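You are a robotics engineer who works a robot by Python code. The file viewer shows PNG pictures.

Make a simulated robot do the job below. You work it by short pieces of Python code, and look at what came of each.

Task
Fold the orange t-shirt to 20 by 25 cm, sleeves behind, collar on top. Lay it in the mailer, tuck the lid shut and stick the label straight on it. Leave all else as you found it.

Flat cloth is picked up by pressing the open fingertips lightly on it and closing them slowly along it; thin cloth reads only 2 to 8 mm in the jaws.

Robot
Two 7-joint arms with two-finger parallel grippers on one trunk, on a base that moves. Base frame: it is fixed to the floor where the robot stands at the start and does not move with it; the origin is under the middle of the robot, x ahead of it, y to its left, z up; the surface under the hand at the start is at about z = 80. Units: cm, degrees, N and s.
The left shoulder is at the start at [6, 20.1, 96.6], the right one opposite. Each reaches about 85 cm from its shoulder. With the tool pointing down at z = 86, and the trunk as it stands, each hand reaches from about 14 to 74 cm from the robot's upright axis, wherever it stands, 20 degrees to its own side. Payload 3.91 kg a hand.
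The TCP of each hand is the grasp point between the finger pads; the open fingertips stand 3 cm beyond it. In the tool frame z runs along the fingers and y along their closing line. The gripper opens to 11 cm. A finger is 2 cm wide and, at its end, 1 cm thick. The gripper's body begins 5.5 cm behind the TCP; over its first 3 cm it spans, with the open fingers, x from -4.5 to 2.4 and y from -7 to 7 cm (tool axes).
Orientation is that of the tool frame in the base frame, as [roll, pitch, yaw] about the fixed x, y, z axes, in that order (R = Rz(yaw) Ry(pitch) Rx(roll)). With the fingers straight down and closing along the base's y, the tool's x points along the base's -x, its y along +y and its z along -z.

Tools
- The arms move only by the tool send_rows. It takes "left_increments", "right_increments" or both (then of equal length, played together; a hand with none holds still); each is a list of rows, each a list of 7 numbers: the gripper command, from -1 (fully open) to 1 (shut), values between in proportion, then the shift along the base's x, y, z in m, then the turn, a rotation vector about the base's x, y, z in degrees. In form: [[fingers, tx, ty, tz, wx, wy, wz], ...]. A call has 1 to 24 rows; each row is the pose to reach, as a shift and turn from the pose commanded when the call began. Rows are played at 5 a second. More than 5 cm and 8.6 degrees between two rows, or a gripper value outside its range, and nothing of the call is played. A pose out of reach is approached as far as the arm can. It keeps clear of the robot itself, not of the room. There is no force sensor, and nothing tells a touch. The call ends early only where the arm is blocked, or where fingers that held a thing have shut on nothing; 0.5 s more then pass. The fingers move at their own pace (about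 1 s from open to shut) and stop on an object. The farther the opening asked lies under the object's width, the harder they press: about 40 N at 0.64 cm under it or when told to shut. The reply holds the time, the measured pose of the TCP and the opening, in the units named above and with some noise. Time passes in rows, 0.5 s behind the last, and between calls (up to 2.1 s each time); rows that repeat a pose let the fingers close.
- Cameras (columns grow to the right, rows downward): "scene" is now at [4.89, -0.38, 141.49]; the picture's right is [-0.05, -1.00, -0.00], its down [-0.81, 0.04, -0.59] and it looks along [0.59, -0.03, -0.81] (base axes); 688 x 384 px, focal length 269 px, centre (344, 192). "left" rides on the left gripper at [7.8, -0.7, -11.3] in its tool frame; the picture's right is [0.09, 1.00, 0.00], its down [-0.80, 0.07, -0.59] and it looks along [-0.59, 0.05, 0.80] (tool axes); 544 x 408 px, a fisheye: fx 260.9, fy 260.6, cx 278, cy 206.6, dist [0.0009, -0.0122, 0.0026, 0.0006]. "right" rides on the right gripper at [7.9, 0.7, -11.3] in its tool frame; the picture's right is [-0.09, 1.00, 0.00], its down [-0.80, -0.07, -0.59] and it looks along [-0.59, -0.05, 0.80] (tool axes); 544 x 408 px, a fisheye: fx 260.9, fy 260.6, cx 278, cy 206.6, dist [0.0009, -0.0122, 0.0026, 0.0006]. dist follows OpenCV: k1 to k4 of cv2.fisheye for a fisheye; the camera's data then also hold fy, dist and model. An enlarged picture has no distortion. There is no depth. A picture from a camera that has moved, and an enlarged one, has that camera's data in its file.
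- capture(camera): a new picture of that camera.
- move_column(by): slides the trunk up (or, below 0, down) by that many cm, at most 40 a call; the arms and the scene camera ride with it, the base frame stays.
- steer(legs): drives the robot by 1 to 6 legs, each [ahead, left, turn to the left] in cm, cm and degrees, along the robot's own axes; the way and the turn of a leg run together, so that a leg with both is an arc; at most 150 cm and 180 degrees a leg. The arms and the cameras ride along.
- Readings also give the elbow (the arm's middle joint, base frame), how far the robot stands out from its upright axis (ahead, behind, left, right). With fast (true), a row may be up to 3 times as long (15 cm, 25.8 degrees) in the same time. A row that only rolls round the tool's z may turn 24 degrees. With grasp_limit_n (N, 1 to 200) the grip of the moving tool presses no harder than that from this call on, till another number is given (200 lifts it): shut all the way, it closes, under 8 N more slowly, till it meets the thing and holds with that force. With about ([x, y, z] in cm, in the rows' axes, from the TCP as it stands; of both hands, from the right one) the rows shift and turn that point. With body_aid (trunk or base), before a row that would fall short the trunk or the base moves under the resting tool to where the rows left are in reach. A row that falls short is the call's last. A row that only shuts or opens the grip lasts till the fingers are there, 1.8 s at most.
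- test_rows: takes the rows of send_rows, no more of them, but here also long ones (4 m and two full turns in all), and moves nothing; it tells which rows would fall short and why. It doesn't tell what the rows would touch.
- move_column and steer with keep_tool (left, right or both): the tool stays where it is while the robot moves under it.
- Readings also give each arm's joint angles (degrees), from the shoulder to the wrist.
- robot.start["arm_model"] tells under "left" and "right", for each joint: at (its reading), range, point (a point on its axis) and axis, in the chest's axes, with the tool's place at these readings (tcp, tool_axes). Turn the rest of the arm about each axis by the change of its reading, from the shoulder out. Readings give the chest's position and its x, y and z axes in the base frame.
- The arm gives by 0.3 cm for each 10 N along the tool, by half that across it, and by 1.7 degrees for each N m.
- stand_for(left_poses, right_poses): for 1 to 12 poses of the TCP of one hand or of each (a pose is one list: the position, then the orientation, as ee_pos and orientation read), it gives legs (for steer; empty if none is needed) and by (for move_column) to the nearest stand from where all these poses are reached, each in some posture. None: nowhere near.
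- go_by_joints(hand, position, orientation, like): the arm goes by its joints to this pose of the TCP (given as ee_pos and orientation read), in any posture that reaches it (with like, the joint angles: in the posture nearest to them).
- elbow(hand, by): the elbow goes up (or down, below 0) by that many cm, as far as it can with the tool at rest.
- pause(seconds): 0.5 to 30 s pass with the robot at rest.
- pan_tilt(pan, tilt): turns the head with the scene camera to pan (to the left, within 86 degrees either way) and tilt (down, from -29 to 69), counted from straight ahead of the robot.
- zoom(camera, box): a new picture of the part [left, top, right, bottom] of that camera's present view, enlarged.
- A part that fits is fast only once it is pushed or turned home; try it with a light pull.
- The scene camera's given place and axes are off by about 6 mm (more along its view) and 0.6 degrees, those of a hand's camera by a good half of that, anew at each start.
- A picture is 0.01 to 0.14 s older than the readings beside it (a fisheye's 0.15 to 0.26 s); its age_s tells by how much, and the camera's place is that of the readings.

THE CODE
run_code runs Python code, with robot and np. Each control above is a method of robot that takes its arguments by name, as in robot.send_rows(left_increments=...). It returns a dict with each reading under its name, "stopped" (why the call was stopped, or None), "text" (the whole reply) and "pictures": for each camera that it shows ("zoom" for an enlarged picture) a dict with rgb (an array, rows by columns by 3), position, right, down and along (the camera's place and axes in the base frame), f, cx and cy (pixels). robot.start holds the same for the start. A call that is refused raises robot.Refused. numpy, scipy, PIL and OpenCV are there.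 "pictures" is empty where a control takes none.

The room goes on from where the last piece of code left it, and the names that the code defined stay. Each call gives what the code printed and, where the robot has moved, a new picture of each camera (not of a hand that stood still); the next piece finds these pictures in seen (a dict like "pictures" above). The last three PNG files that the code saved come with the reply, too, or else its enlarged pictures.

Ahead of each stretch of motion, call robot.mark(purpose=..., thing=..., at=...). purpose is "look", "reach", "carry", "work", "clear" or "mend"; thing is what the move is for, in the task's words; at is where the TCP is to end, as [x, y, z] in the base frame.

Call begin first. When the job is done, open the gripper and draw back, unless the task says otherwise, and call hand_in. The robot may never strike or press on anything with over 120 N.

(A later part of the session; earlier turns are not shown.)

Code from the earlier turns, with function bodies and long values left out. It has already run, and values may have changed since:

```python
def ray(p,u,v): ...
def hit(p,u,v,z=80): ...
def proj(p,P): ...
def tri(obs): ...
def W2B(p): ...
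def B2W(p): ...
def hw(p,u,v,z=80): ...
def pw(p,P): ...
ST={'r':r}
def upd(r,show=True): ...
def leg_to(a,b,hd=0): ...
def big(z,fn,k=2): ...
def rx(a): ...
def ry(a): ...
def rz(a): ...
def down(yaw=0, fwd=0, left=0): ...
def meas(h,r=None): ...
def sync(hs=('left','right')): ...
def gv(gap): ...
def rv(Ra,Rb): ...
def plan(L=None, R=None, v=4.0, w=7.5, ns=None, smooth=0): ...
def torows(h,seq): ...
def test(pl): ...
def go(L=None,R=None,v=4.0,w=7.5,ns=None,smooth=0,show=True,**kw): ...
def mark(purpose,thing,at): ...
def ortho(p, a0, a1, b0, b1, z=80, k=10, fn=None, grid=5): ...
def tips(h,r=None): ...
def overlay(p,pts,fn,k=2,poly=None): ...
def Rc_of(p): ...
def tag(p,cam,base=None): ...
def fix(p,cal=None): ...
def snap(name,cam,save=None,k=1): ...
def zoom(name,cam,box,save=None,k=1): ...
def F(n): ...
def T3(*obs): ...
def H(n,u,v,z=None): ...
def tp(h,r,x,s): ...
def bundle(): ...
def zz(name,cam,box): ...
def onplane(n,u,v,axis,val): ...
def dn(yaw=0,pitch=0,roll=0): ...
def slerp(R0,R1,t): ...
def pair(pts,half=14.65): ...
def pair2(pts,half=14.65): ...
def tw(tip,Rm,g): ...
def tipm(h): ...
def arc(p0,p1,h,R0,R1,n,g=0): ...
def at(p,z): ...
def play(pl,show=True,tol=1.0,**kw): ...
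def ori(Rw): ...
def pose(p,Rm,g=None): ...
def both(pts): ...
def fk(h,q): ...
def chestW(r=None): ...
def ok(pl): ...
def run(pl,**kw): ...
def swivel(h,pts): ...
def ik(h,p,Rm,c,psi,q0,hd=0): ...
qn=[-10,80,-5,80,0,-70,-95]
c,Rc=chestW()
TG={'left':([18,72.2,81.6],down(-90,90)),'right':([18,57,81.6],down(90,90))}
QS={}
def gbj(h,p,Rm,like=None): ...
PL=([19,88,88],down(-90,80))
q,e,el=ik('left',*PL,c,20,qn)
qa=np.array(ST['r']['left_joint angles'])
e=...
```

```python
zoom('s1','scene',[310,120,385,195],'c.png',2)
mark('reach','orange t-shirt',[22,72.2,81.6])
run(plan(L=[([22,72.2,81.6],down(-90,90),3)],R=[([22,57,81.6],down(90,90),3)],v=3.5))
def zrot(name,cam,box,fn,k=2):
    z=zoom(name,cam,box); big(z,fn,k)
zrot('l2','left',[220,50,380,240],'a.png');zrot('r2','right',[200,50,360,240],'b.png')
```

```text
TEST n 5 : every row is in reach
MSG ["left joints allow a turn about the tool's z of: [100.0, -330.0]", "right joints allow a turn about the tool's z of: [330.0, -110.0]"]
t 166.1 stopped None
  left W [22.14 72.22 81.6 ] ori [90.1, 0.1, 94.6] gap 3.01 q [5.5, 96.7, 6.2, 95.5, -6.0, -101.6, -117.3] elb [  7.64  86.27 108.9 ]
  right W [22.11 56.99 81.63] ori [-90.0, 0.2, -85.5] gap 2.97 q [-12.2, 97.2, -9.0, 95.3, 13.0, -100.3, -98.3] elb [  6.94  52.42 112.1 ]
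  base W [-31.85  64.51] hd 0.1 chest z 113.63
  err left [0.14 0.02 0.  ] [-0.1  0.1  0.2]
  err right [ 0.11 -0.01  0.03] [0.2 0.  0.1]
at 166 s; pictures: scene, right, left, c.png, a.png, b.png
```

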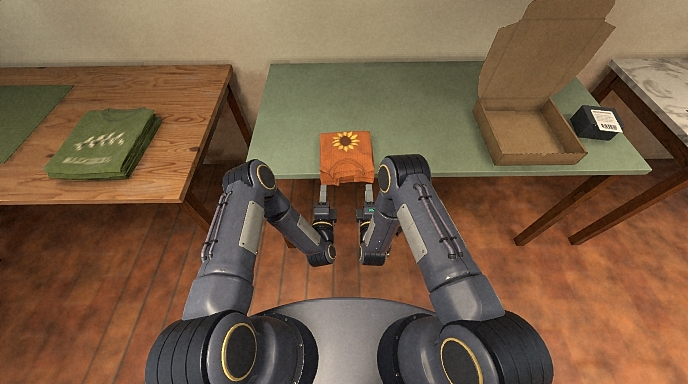

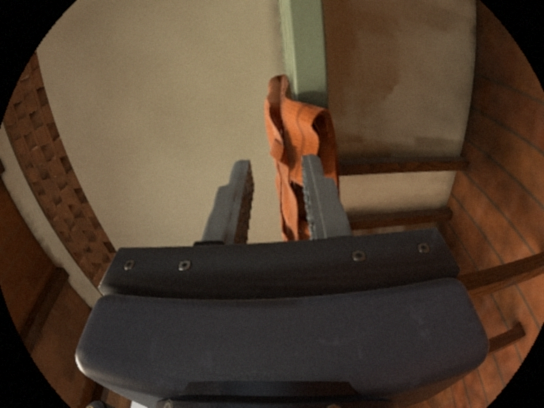

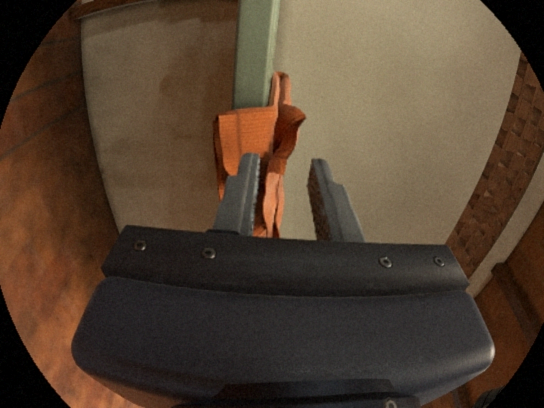

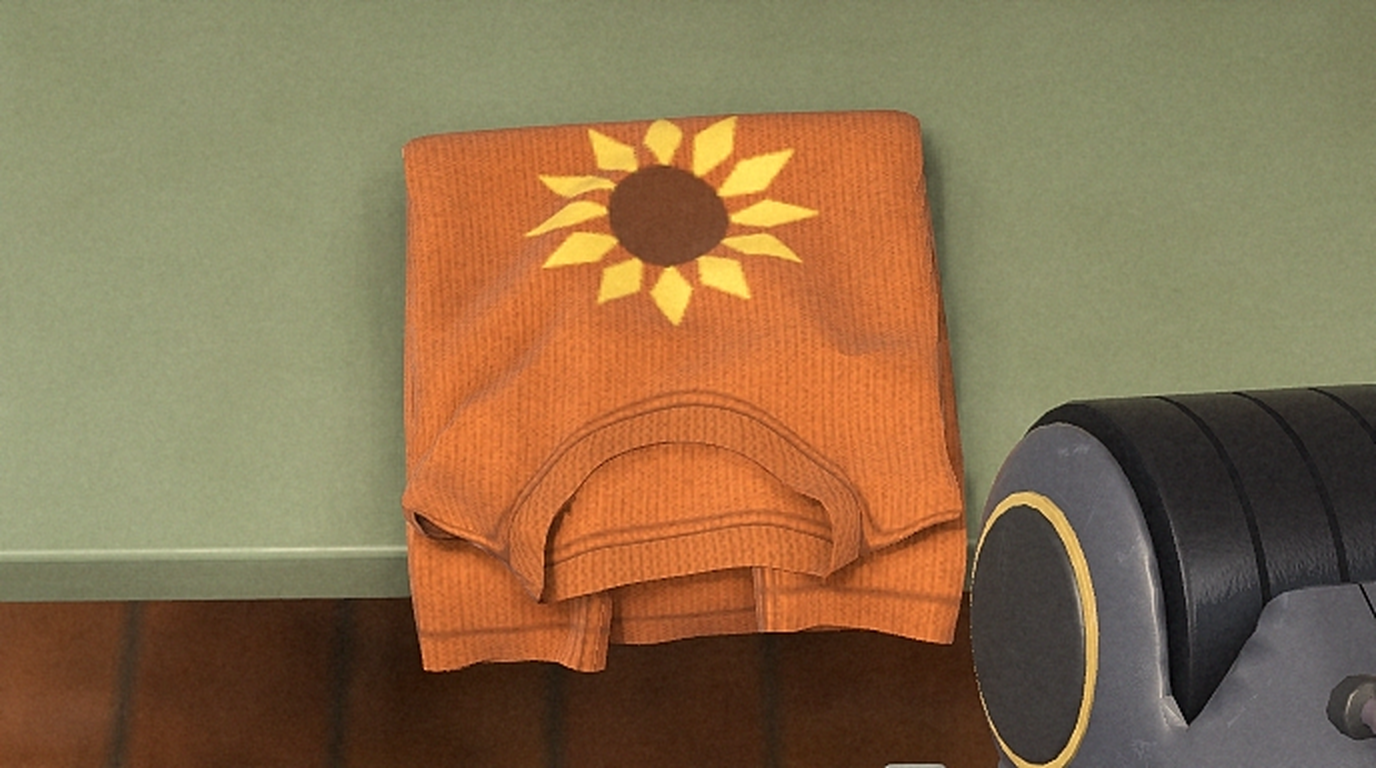

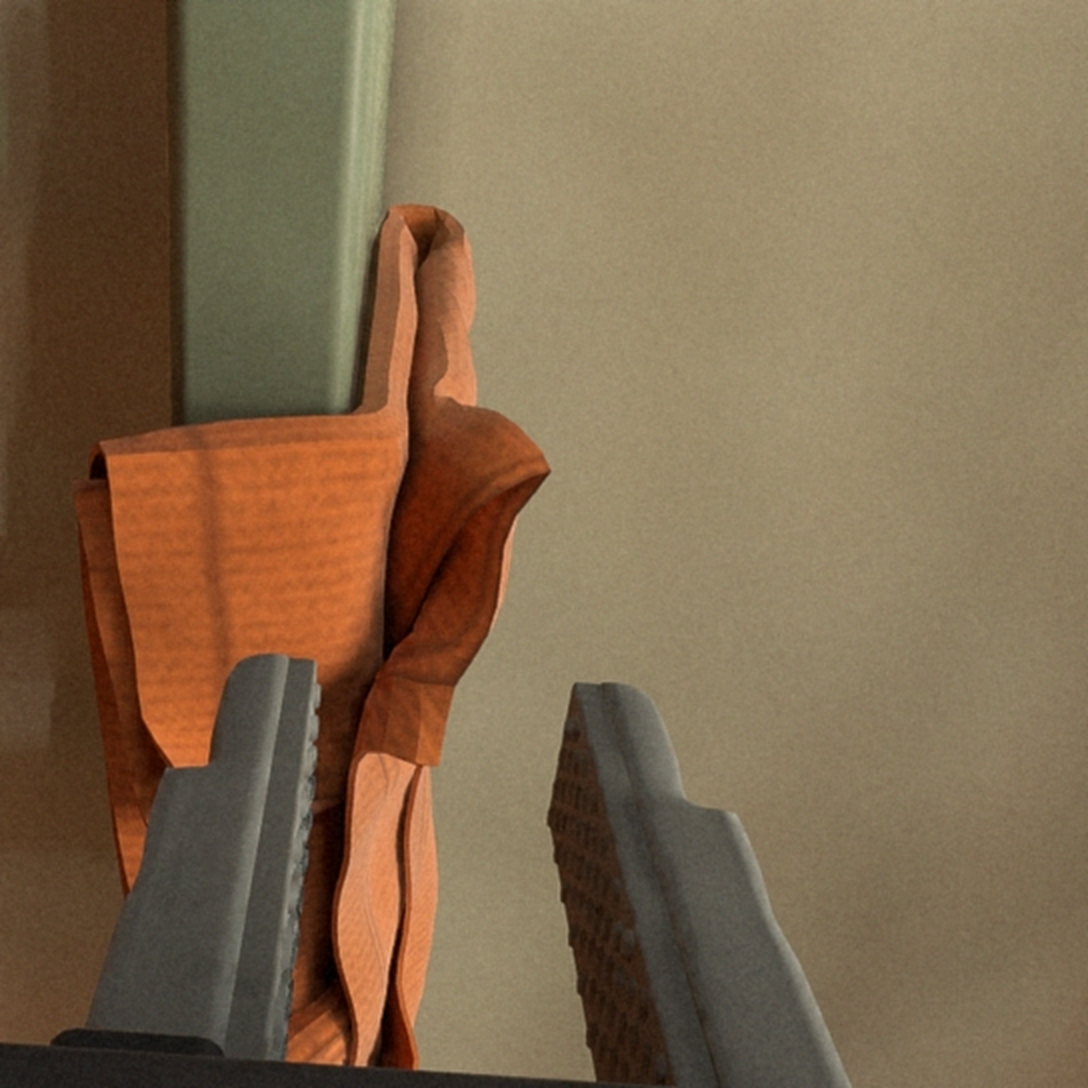

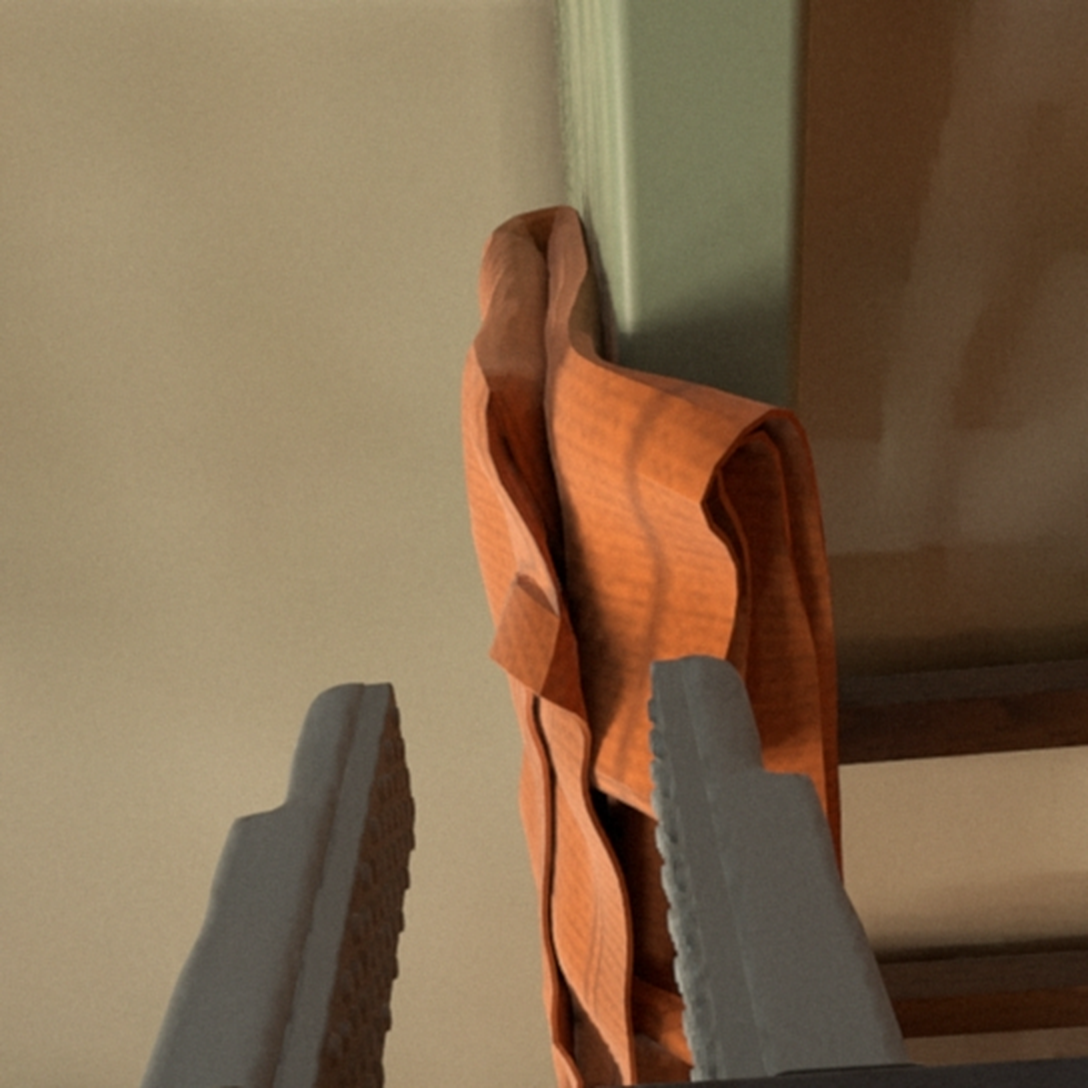

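```python
for n,(a_,b_) in dict(cornerL=((410,508),(548,470)),juncL=((497,553),(452,685)),neckL=((542,602),(432,766)),hemL=((424,670),(102,445)),flapL=((606,668),(165,765))).items():
    print(n,T3(('s1',a_[0]/2,a_[1]/2),('l2',b_[0]/2,b_[1]/2)))
for n,(a_,b_) in dict(cornerR=((962,514),(488,392)),juncR=((866,552),(558,612)),neckR=((826,578),(540,693)),hemR=((951,643),(785,410)),flapR=((760,630),(597,782))).items():
    print(n,T3(('s1',a_[0]/2,a_[1]/2),('r2',b_[0]/2,b_[1]/2)))
print('foldL',T3(('s1',406/2,148/2),('l2',425/2,206/2)),'foldR',T3(('s1',918/2,122/2),('r2',535/2,212/2)))
print('table front top',onplane('l2',345/2,300/2,0,33.0),onplane('r2',625/2,250/2,0,33.0),'bottom',onplane('l2',178/2,300/2,0,33.0))
```

```text
cornerL (array([31.99, 73.68, 83.34]), array([0.02, 0.02]))
juncL (array([30.76, 70.52, 82.17]), array([0.24, 0.24]))
neckL (array([29.24, 69.31, 81.75]), array([0.18, 0.18]))
hemL (array([30.14, 73.8 , 76.39]), array([0.15, 0.15]))
flapL (array([30.35, 67.66, 76.86]), array([0.77, 0.77]))
cornerR (array([32.46, 54.67, 82.12]), array([0.14, 0.14]))
juncR (array([31.41, 58.02, 81.29]), array([0.15, 0.15]))
neckR (array([30.27, 59.22, 81.58]), array([0.14, 0.14]))
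hemR (array([30.06, 54.77, 77.77]), array([0.06, 0.06]))
flapR (array([29.28, 61.06, 80.53]), array([0.72, 0.72]))
foldL (array([51.47, 74.98, 81.34]), array([0.08, 0.08])) foldR (array([52.64, 55.04, 81.27]), array([0.18, 0.18]))
table front top [33.   75.72 79.83] [33.   53.06 79.77] bottom [33.   75.48 77.17]
at 166 s; pictures: none, as the robot has not moved
```

```python
def lw(h,a,b,z,f,g,held=0.3):
    # pose from the inner tip of the LOWER finger; pitch f
    Rm=down(-90 if h=='left' else 90,f); up=ry(-f)@np.array([1.,0,0])
    return tw(np.array([a,b,z])+up*max(g,held)/2,Rm,g)
bL,bR=72.0,56.6
mark('reach','orange t-shirt',[31.3,bL,82])
L=[lw('left',29,bL,80.7,88,3),lw('left',31.6,bL,81.1,87,3),lw('left',32.5,bL,81.5,86,3),lw('left',34.2,bL,81.7,86,3)]
R=[lw('right',29,bR,80.3,88,3),lw('right',31.7,bR,80.8,87,3),lw('right',32.6,bR,81.45,86,3),lw('right',34.6,bR,81.75,86,3)]
run(plan(L,R,v=[2.2,1.4,1,1]))
zrot('l2','left',[220,70,380,240],'a.png');zrot('r2','right',[200,70,360,240],'b.png')
zoom('s1','scene',[310,120,385,195],'c.png',2);
```

```text
TEST n 9 : every row is in reach
MSG ["left joints allow a turn about the tool's z of: [110.0, -340.0]", "right joints allow a turn about the tool's z of: [340.0, -110.0]"]
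t 168.3 stopped None
  left W [31.49 72.02 83.43] ori [93.9, 0.2, 94.5] gap 2.99 q [4.5, 91.5, 8.8, 83.9, -2.6, -81.5, -118.4] elb [  7.98  86.74 112.3 ]
  right W [31.84 56.64 83.47] ori [-94.1, -0.3, -85.5] gap 2.97 q [-11.6, 91.5, -10.9, 83.4, 12.2, -78.9, -100.8] elb [  7.23  51.   115.5 ]
  base W [-31.85  64.51] hd 0.1 chest z 113.98
  err left [0.18 0.02 0.02] [-0.2 -0.1  0.1]
  err right [0.13 0.04 0.01] [-0.3  0.1  0.1]
at 169 s; pictures: scene, right, left, a.png, b.png, c.png
```

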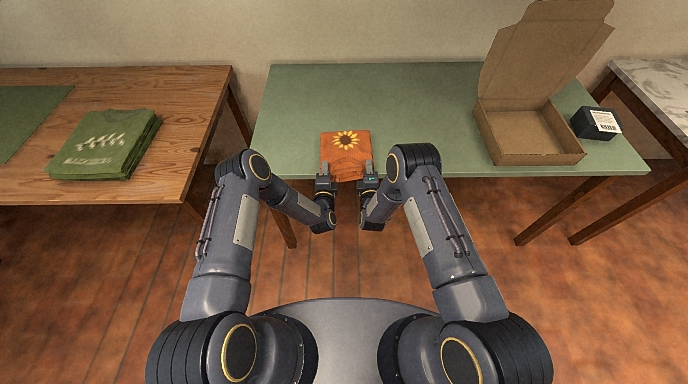

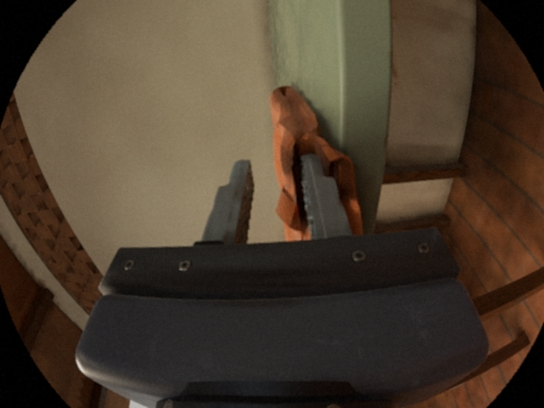

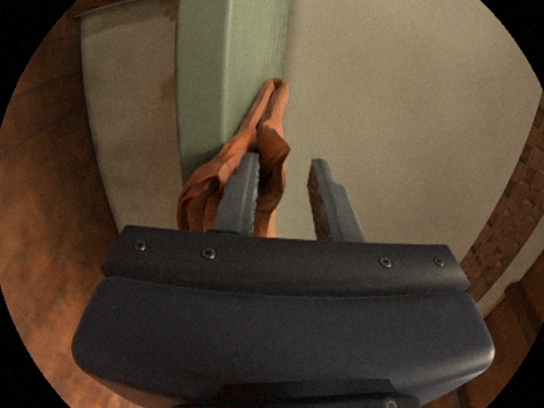

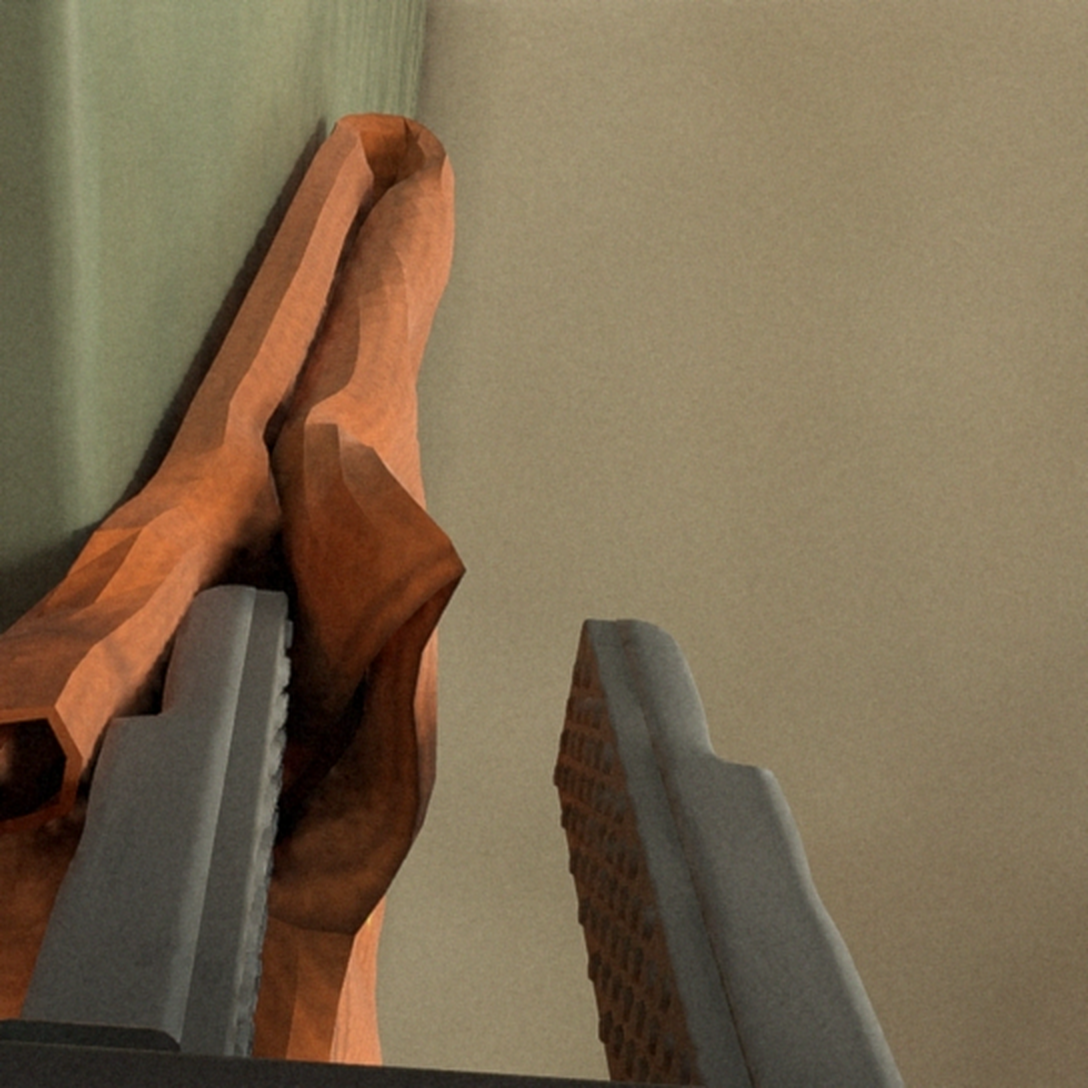

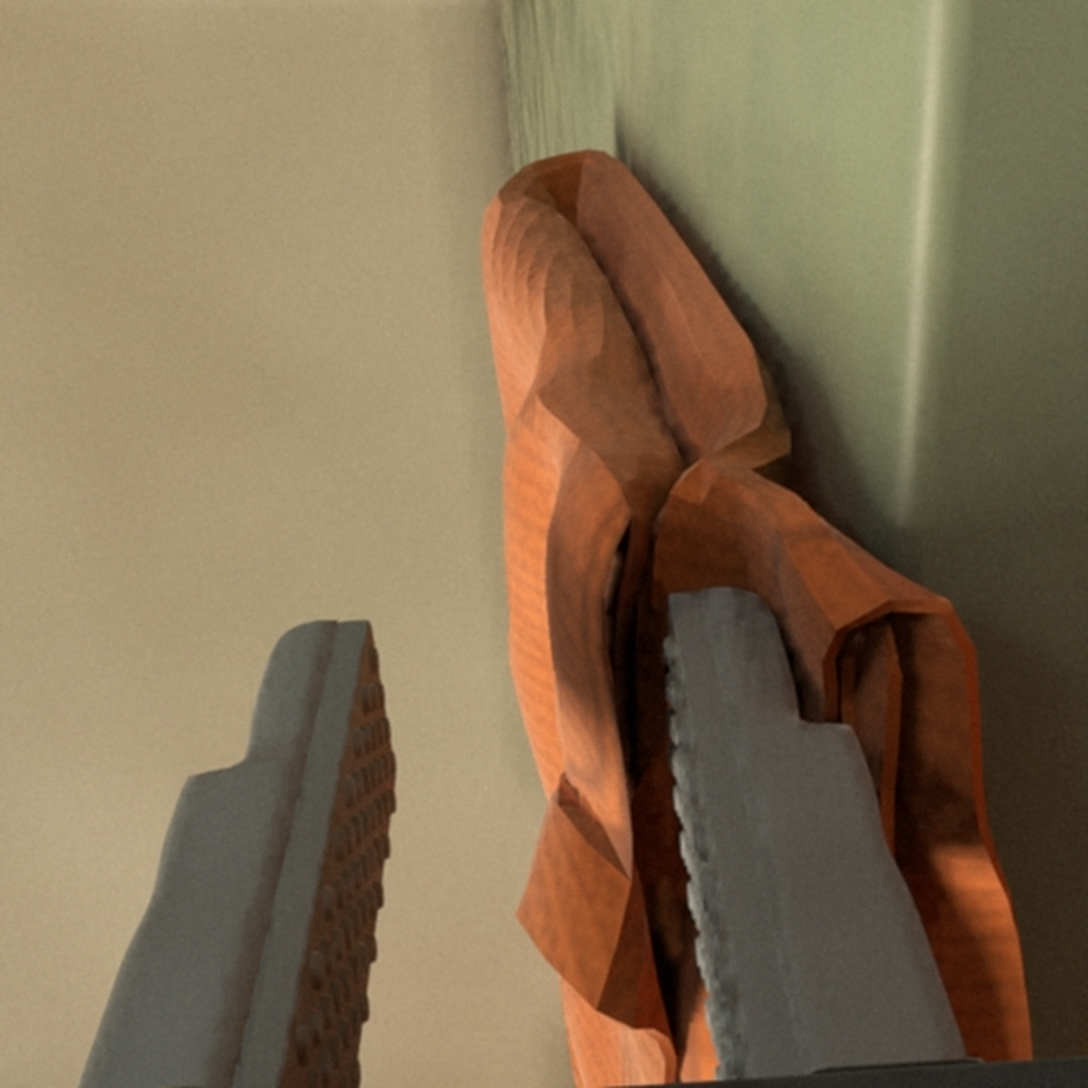

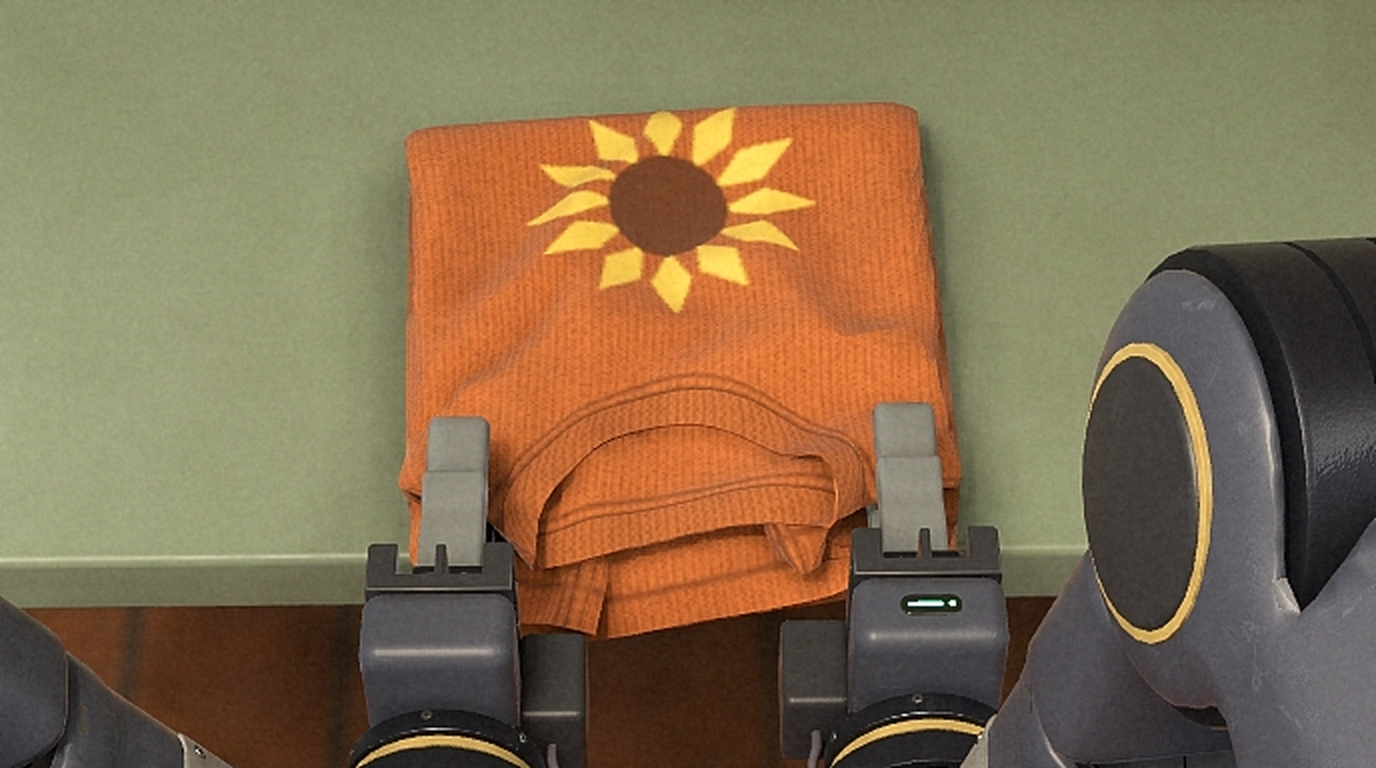

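```python
mark('work','orange t-shirt',[26.5,bL,82.5])
L=[lw('left',34.2,bL,81.7,86,0),lw('left',34.2,bL,81.7,86,0),lw('left',32.5,bL,81.45,87,0),lw('left',31.2,bL,81.3,88,0),lw('left',29.8,bL,81.8,90,0)]
R=[lw('right',34.6,bR,81.7,86,0),lw('right',34.6,bR,81.7,86,0),lw('right',32.3,bR,81.3,87,0),lw('right',30.6,bR,81.0,88,0),lw('right',28.9,bR,81.8,90,0)]
run(plan(L,R,v=1,ns=[4,2,0,0,0]))
zrot('l2','left',[200,60,380,240],'a.png');zrot('r2','right',[200,60,380,240],'b.png')
zoom('s1','scene',[310,120,385,195],'c.png',2);
```

```text
TEST n 13 : every row is in reach
MSG ["left joints allow a turn about the tool's z of: [110.0, -330.0]", "right joints allow a turn about the tool's z of: [330.0, -110.0]"]
t 171.7 stopped None
  left W [26.87 71.98 81.93] ori [90.2, 0.0, 94.4] gap 0.33 q [5.3, 95.1, 7.3, 88.6, -5.7, -92.9, -117.7] elb [  7.76  86.46 109.7 ]
  right W [26.   56.66 81.97] ori [-90.4, -0.1, -85.5] gap 0.31 q [-11.4, 95.2, -10.0, 90.3, 11.9, -93.1, -99.3] elb [  7.18  51.6  113.  ]
  base W [-31.85  64.51] hd 0.1 chest z 113.56
  err left [ 0.07 -0.02 -0.02] [0.  0.2 0. ]
  err right [0.1  0.06 0.02] [-0.1  0.4  0.1]
at 173 s; pictures: scene, right, left, a.png, b.png, c.png
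```

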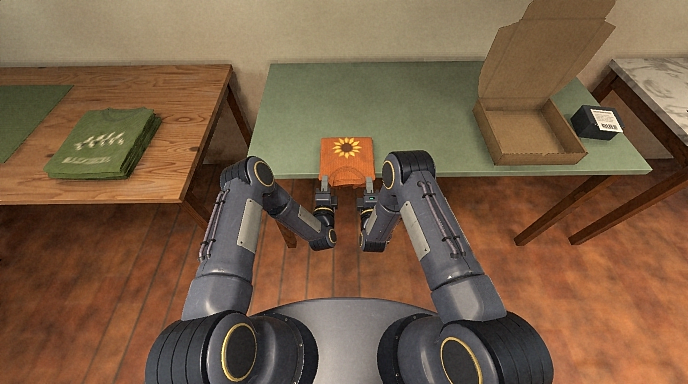

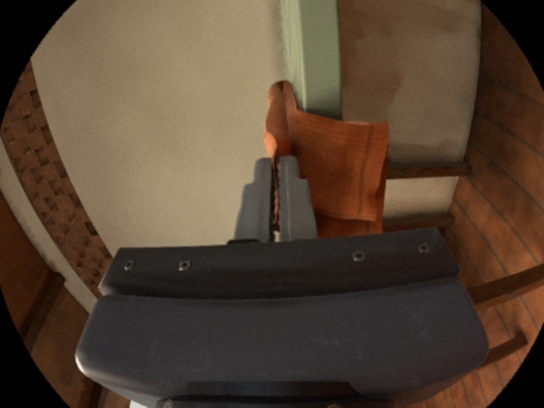

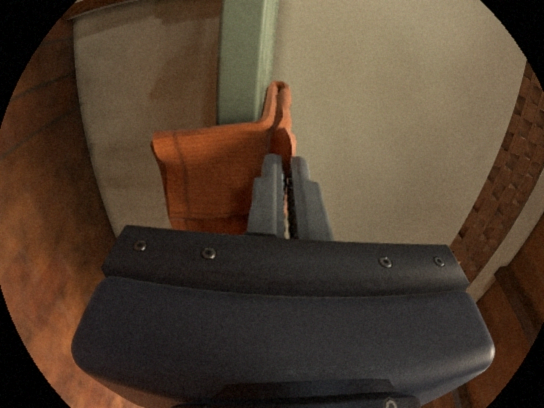

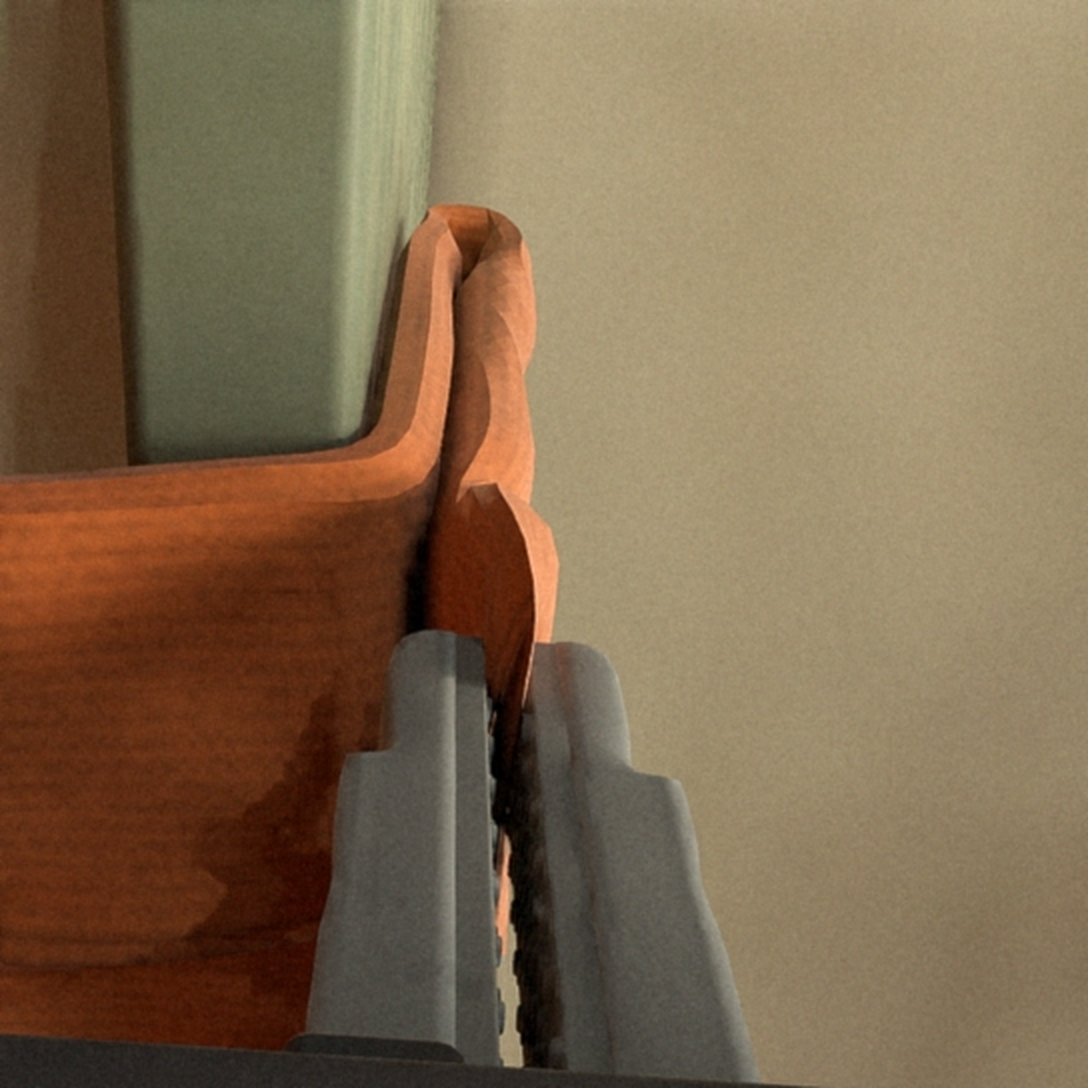

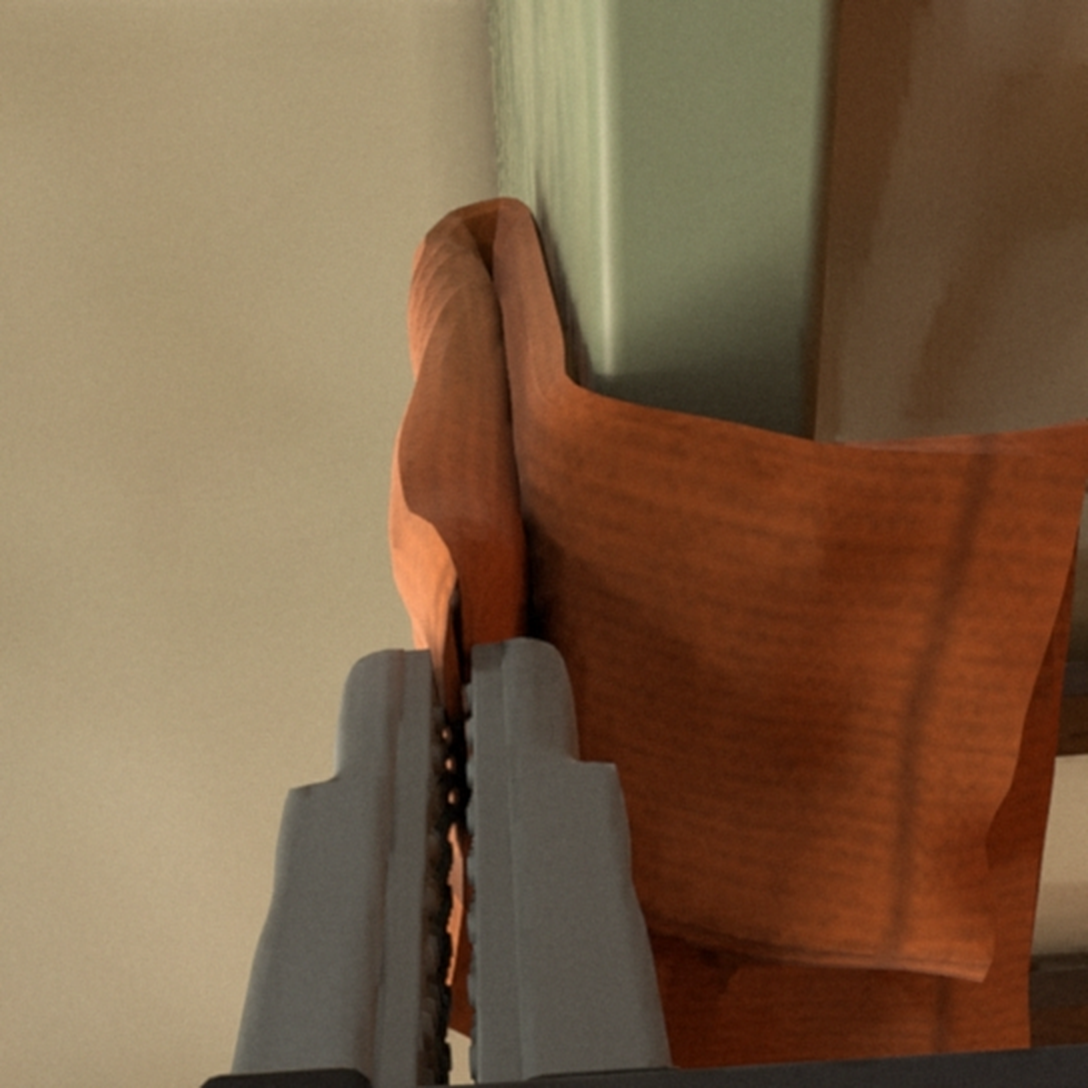

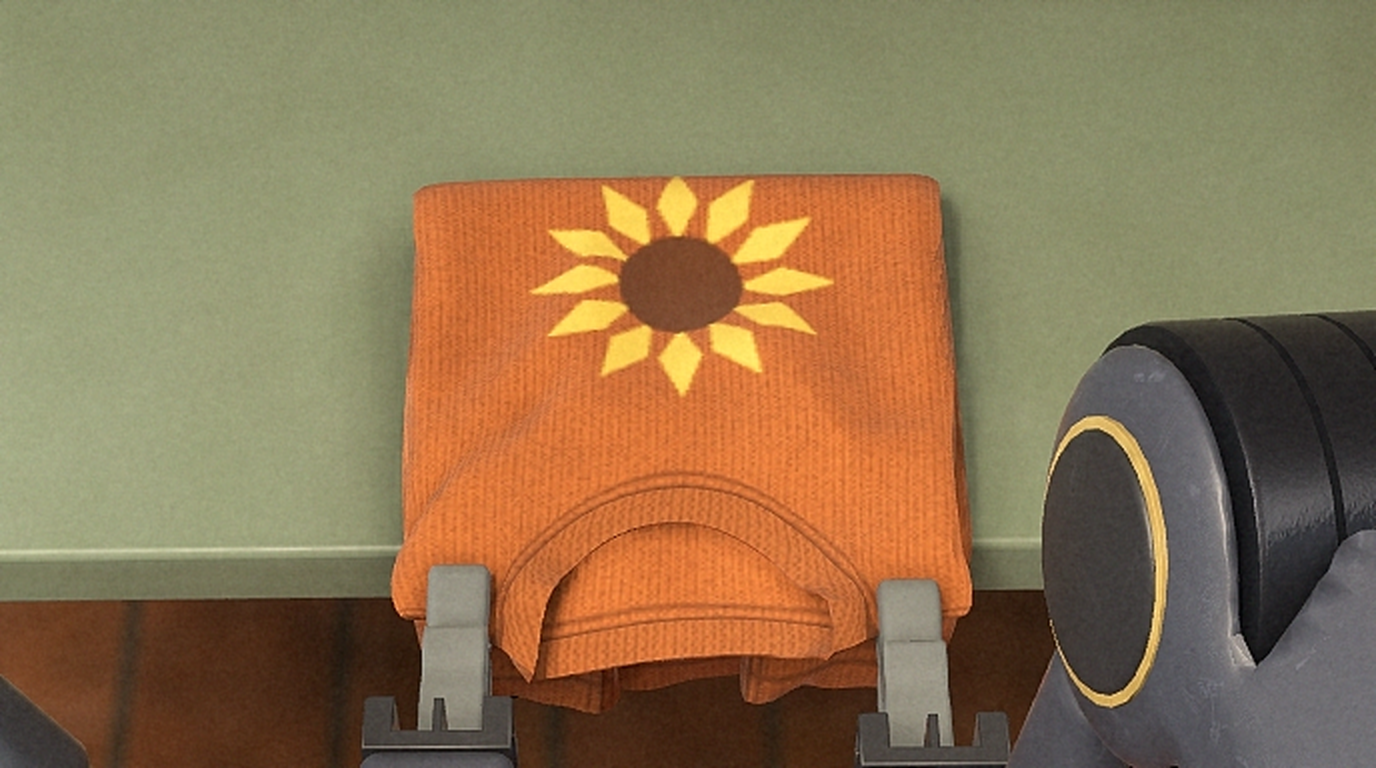

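```python
def b2(pts,bl=None,br=None):
    return dict(L=[tw([a,bl or bL,z],down(-90,f),g) for a,z,f,g in pts],R=[tw([a,br or bR,z],down(90,f),g) for a,z,f,g in pts])
mark('mend','orange t-shirt',[56,bL,103])
run(plan(**b2([(32.3,86.5,88,0),(36.8,92.5,85,0),(41.5,97.5,82,0),(47,101.5,80,0)]),v=3,smooth=1))
upd(robot.steer(legs=[[11,0,0]])); sync()
zrot('l2','left',[100,60,380,260],'a.png',1);zrot('r2','right',[200,60,480,260],'b.png',1)
zoom('s1','scene',[300,110,395,215],'c.png',2);
```

```text
TEST n 11 : every row is in reach
MSG ["left joints allow a turn about the tool's z of: [190.0, -360.0]", "right joints allow a turn about the tool's z of: [360.0, -190.0]"]
t 175.2 stopped None
  left W [ 44.16  71.95 102.04] ori [100.0, 0.1, 94.4] gap 0.33 q [-1.4, 68.5, 15.2, 74.9, 17.1, -47.6, -134.6] elb [  5.68  88.12 125.5 ]
  right W [ 44.12  56.68 102.08] ori [-100.1, -0.3, -85.6] gap 0.31 q [-16.4, 67.7, -10.2, 75.1, 20.8, -42.1, -114.1] elb [  4.11  48.23 128.7 ]
  base W [-31.85  64.51] hd 0.1 chest z 113.61
  err left [ 0.11 -0.05  0.02] [-0.1 -0.   0. ]
  err right [0.07 0.08 0.06] [-0.3  0.1 -0. ]
t 176.8 stopped None
  left W [ 55.24  71.92 101.95] ori [100.0, 0.1, 94.4] gap 0.33 q [-1.4, 68.6, 15.2, 74.9, 17.0, -47.6, -134.5] elb [ 16.71  88.08 125.5 ]
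  right W [ 55.23  56.59 101.97] ori [-100.1, -0.3, -85.6] gap 0.31 q [-16.3, 67.8, -10.2, 75.0, 20.7, -42.1, -114.0] elb [ 15.24  48.17 128.7 ]
  base W [-21.2  64.5] hd -0.2 chest z 113.6
at 178 s; pictures: scene, right, left, a.png, b.png, c.png
```

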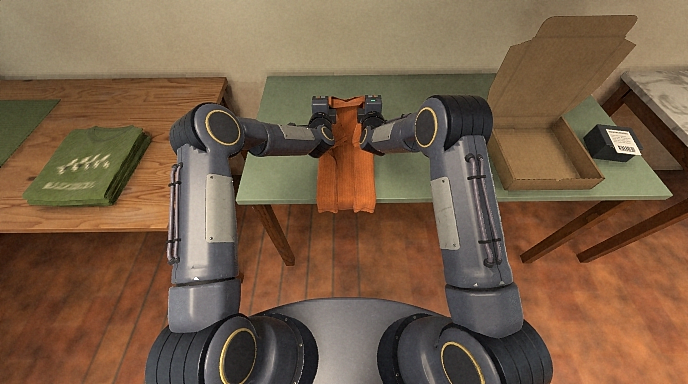

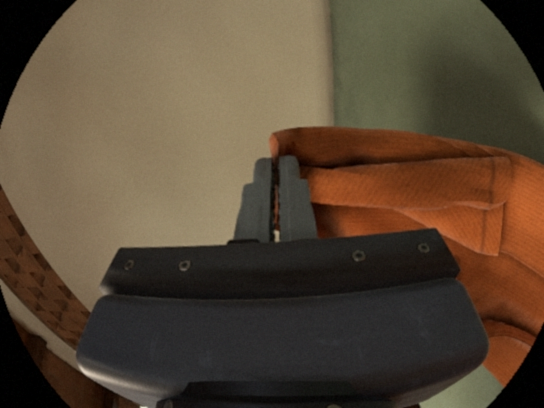

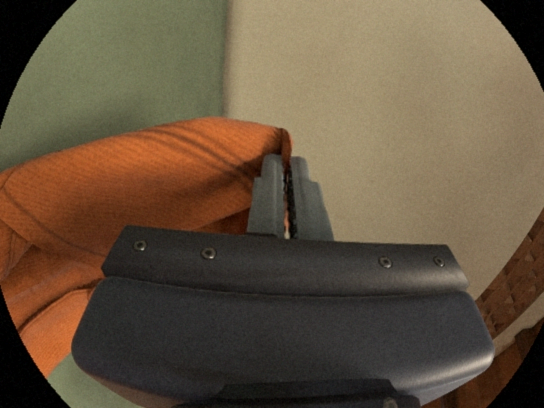

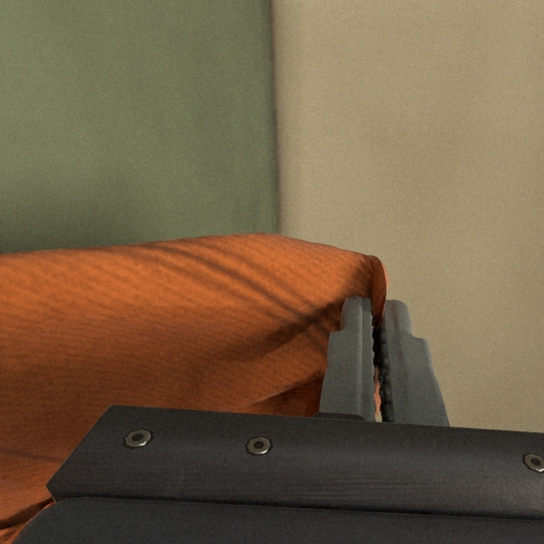

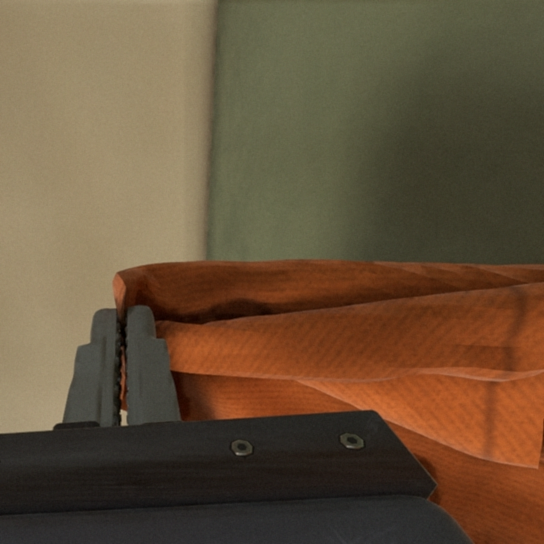

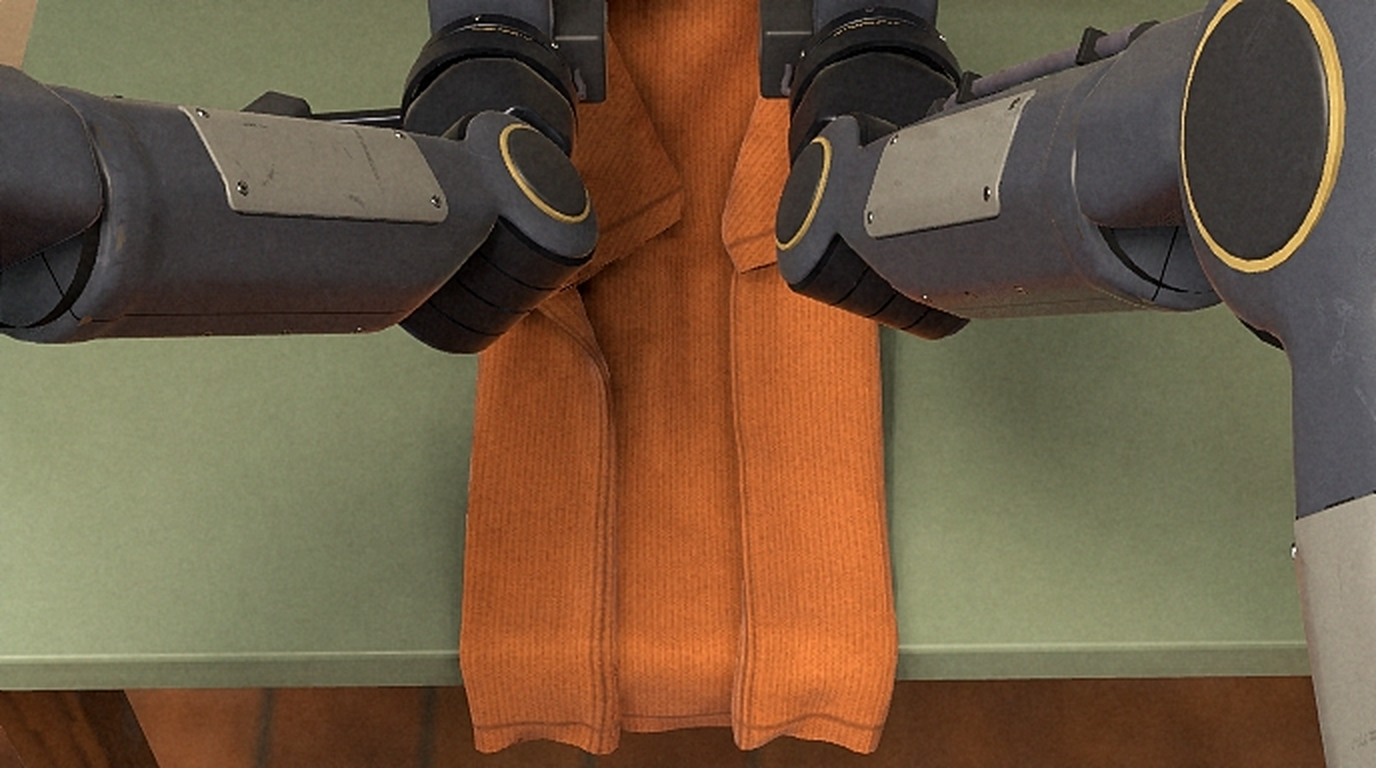

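```python
mark('mend','orange t-shirt',[63,bL,98])
run(plan(**b2([(59,97.5,76,0)]),v=2.5),show=False)
upd(robot.steer(legs=[[6.5,0,0.2]])); sync()
zrot('l2','left',[40,60,340,300],'a.png',1);zrot('r2','right',[230,60,530,300],'b.png',1)
zoom('s1','scene',[290,100,405,230],'c.png',2);
```

```text
TEST n 2 : every row is in reach
MSG ["left joints allow a turn about the tool's z of: [190.0, -360.0]", "right joints allow a turn about the tool's z of: [360.0, -190.0]"]
t 180.9 stopped None
  left W [62.5  72.35 98.24] ori [104.1, 0.0, 94.7] gap 0.33 q [-1.5, 72.3, 13.7, 70.7, 19.4, -43.7, -135.4] elb [ 23.88  87.43 123.6 ]
  right W [62.63 56.98 98.19] ori [-104.0, 0.0, -85.3] gap 0.31 q [-15.2, 72.1, -10.7, 70.5, 22.0, -38.2, -114.2] elb [ 22.81  48.79 126.3 ]
  base W [-14.5   64.62] hd 0.1 chest z 113.6
at 182 s; pictures: scene, right, left, a.png, b.png, c.png
```

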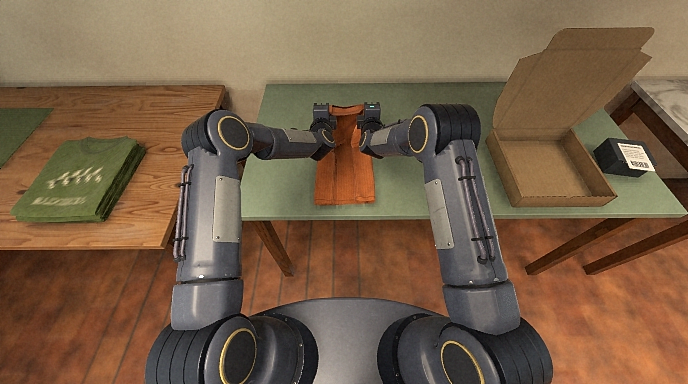

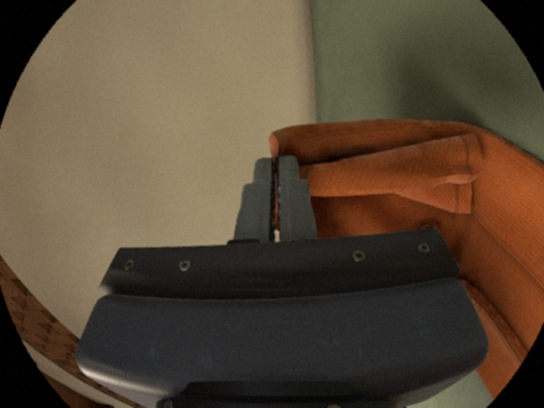

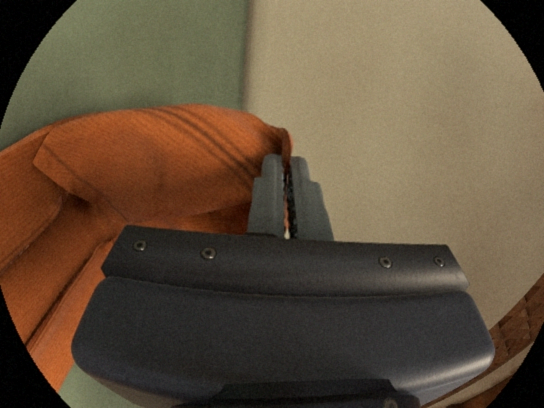

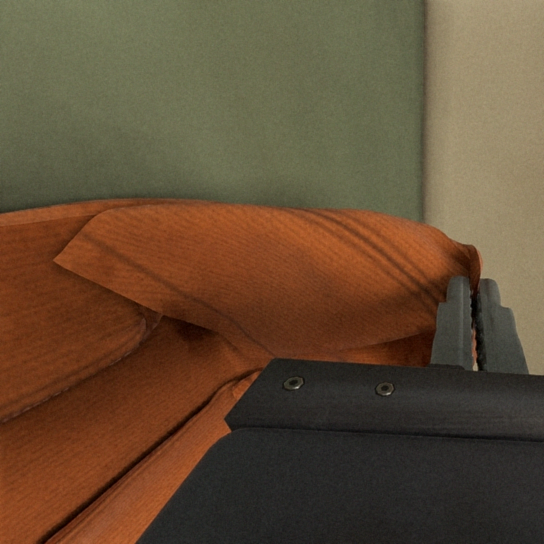

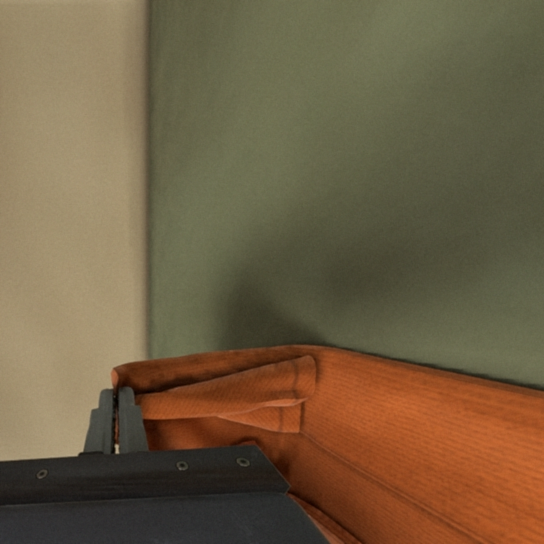

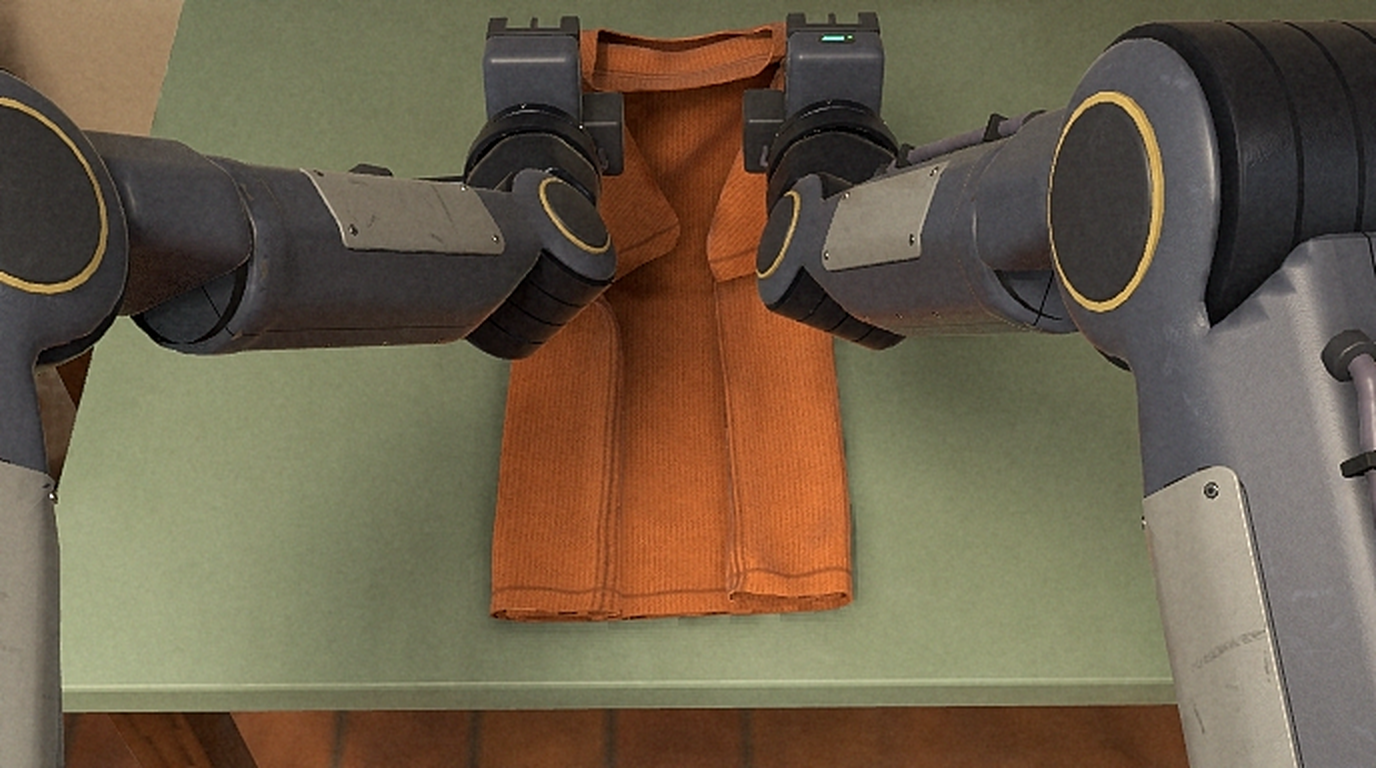

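```python
print('hem',H('s1',492/2,614/2,80.5),H('s1',852/2,598/2,80.5))
zrot('l2','left',[0,90,220,330],'a.png',2);zrot('r2','right',[320,100,544,330],'b.png',2)
zoom('s2','scene',[315,100,378,170],'c.png',2);
```

```text
hem [37.16 75.55 80.5 ] [38.16 55.02 80.5 ]
at 182 s; pictures: a.png, b.png, c.png
```

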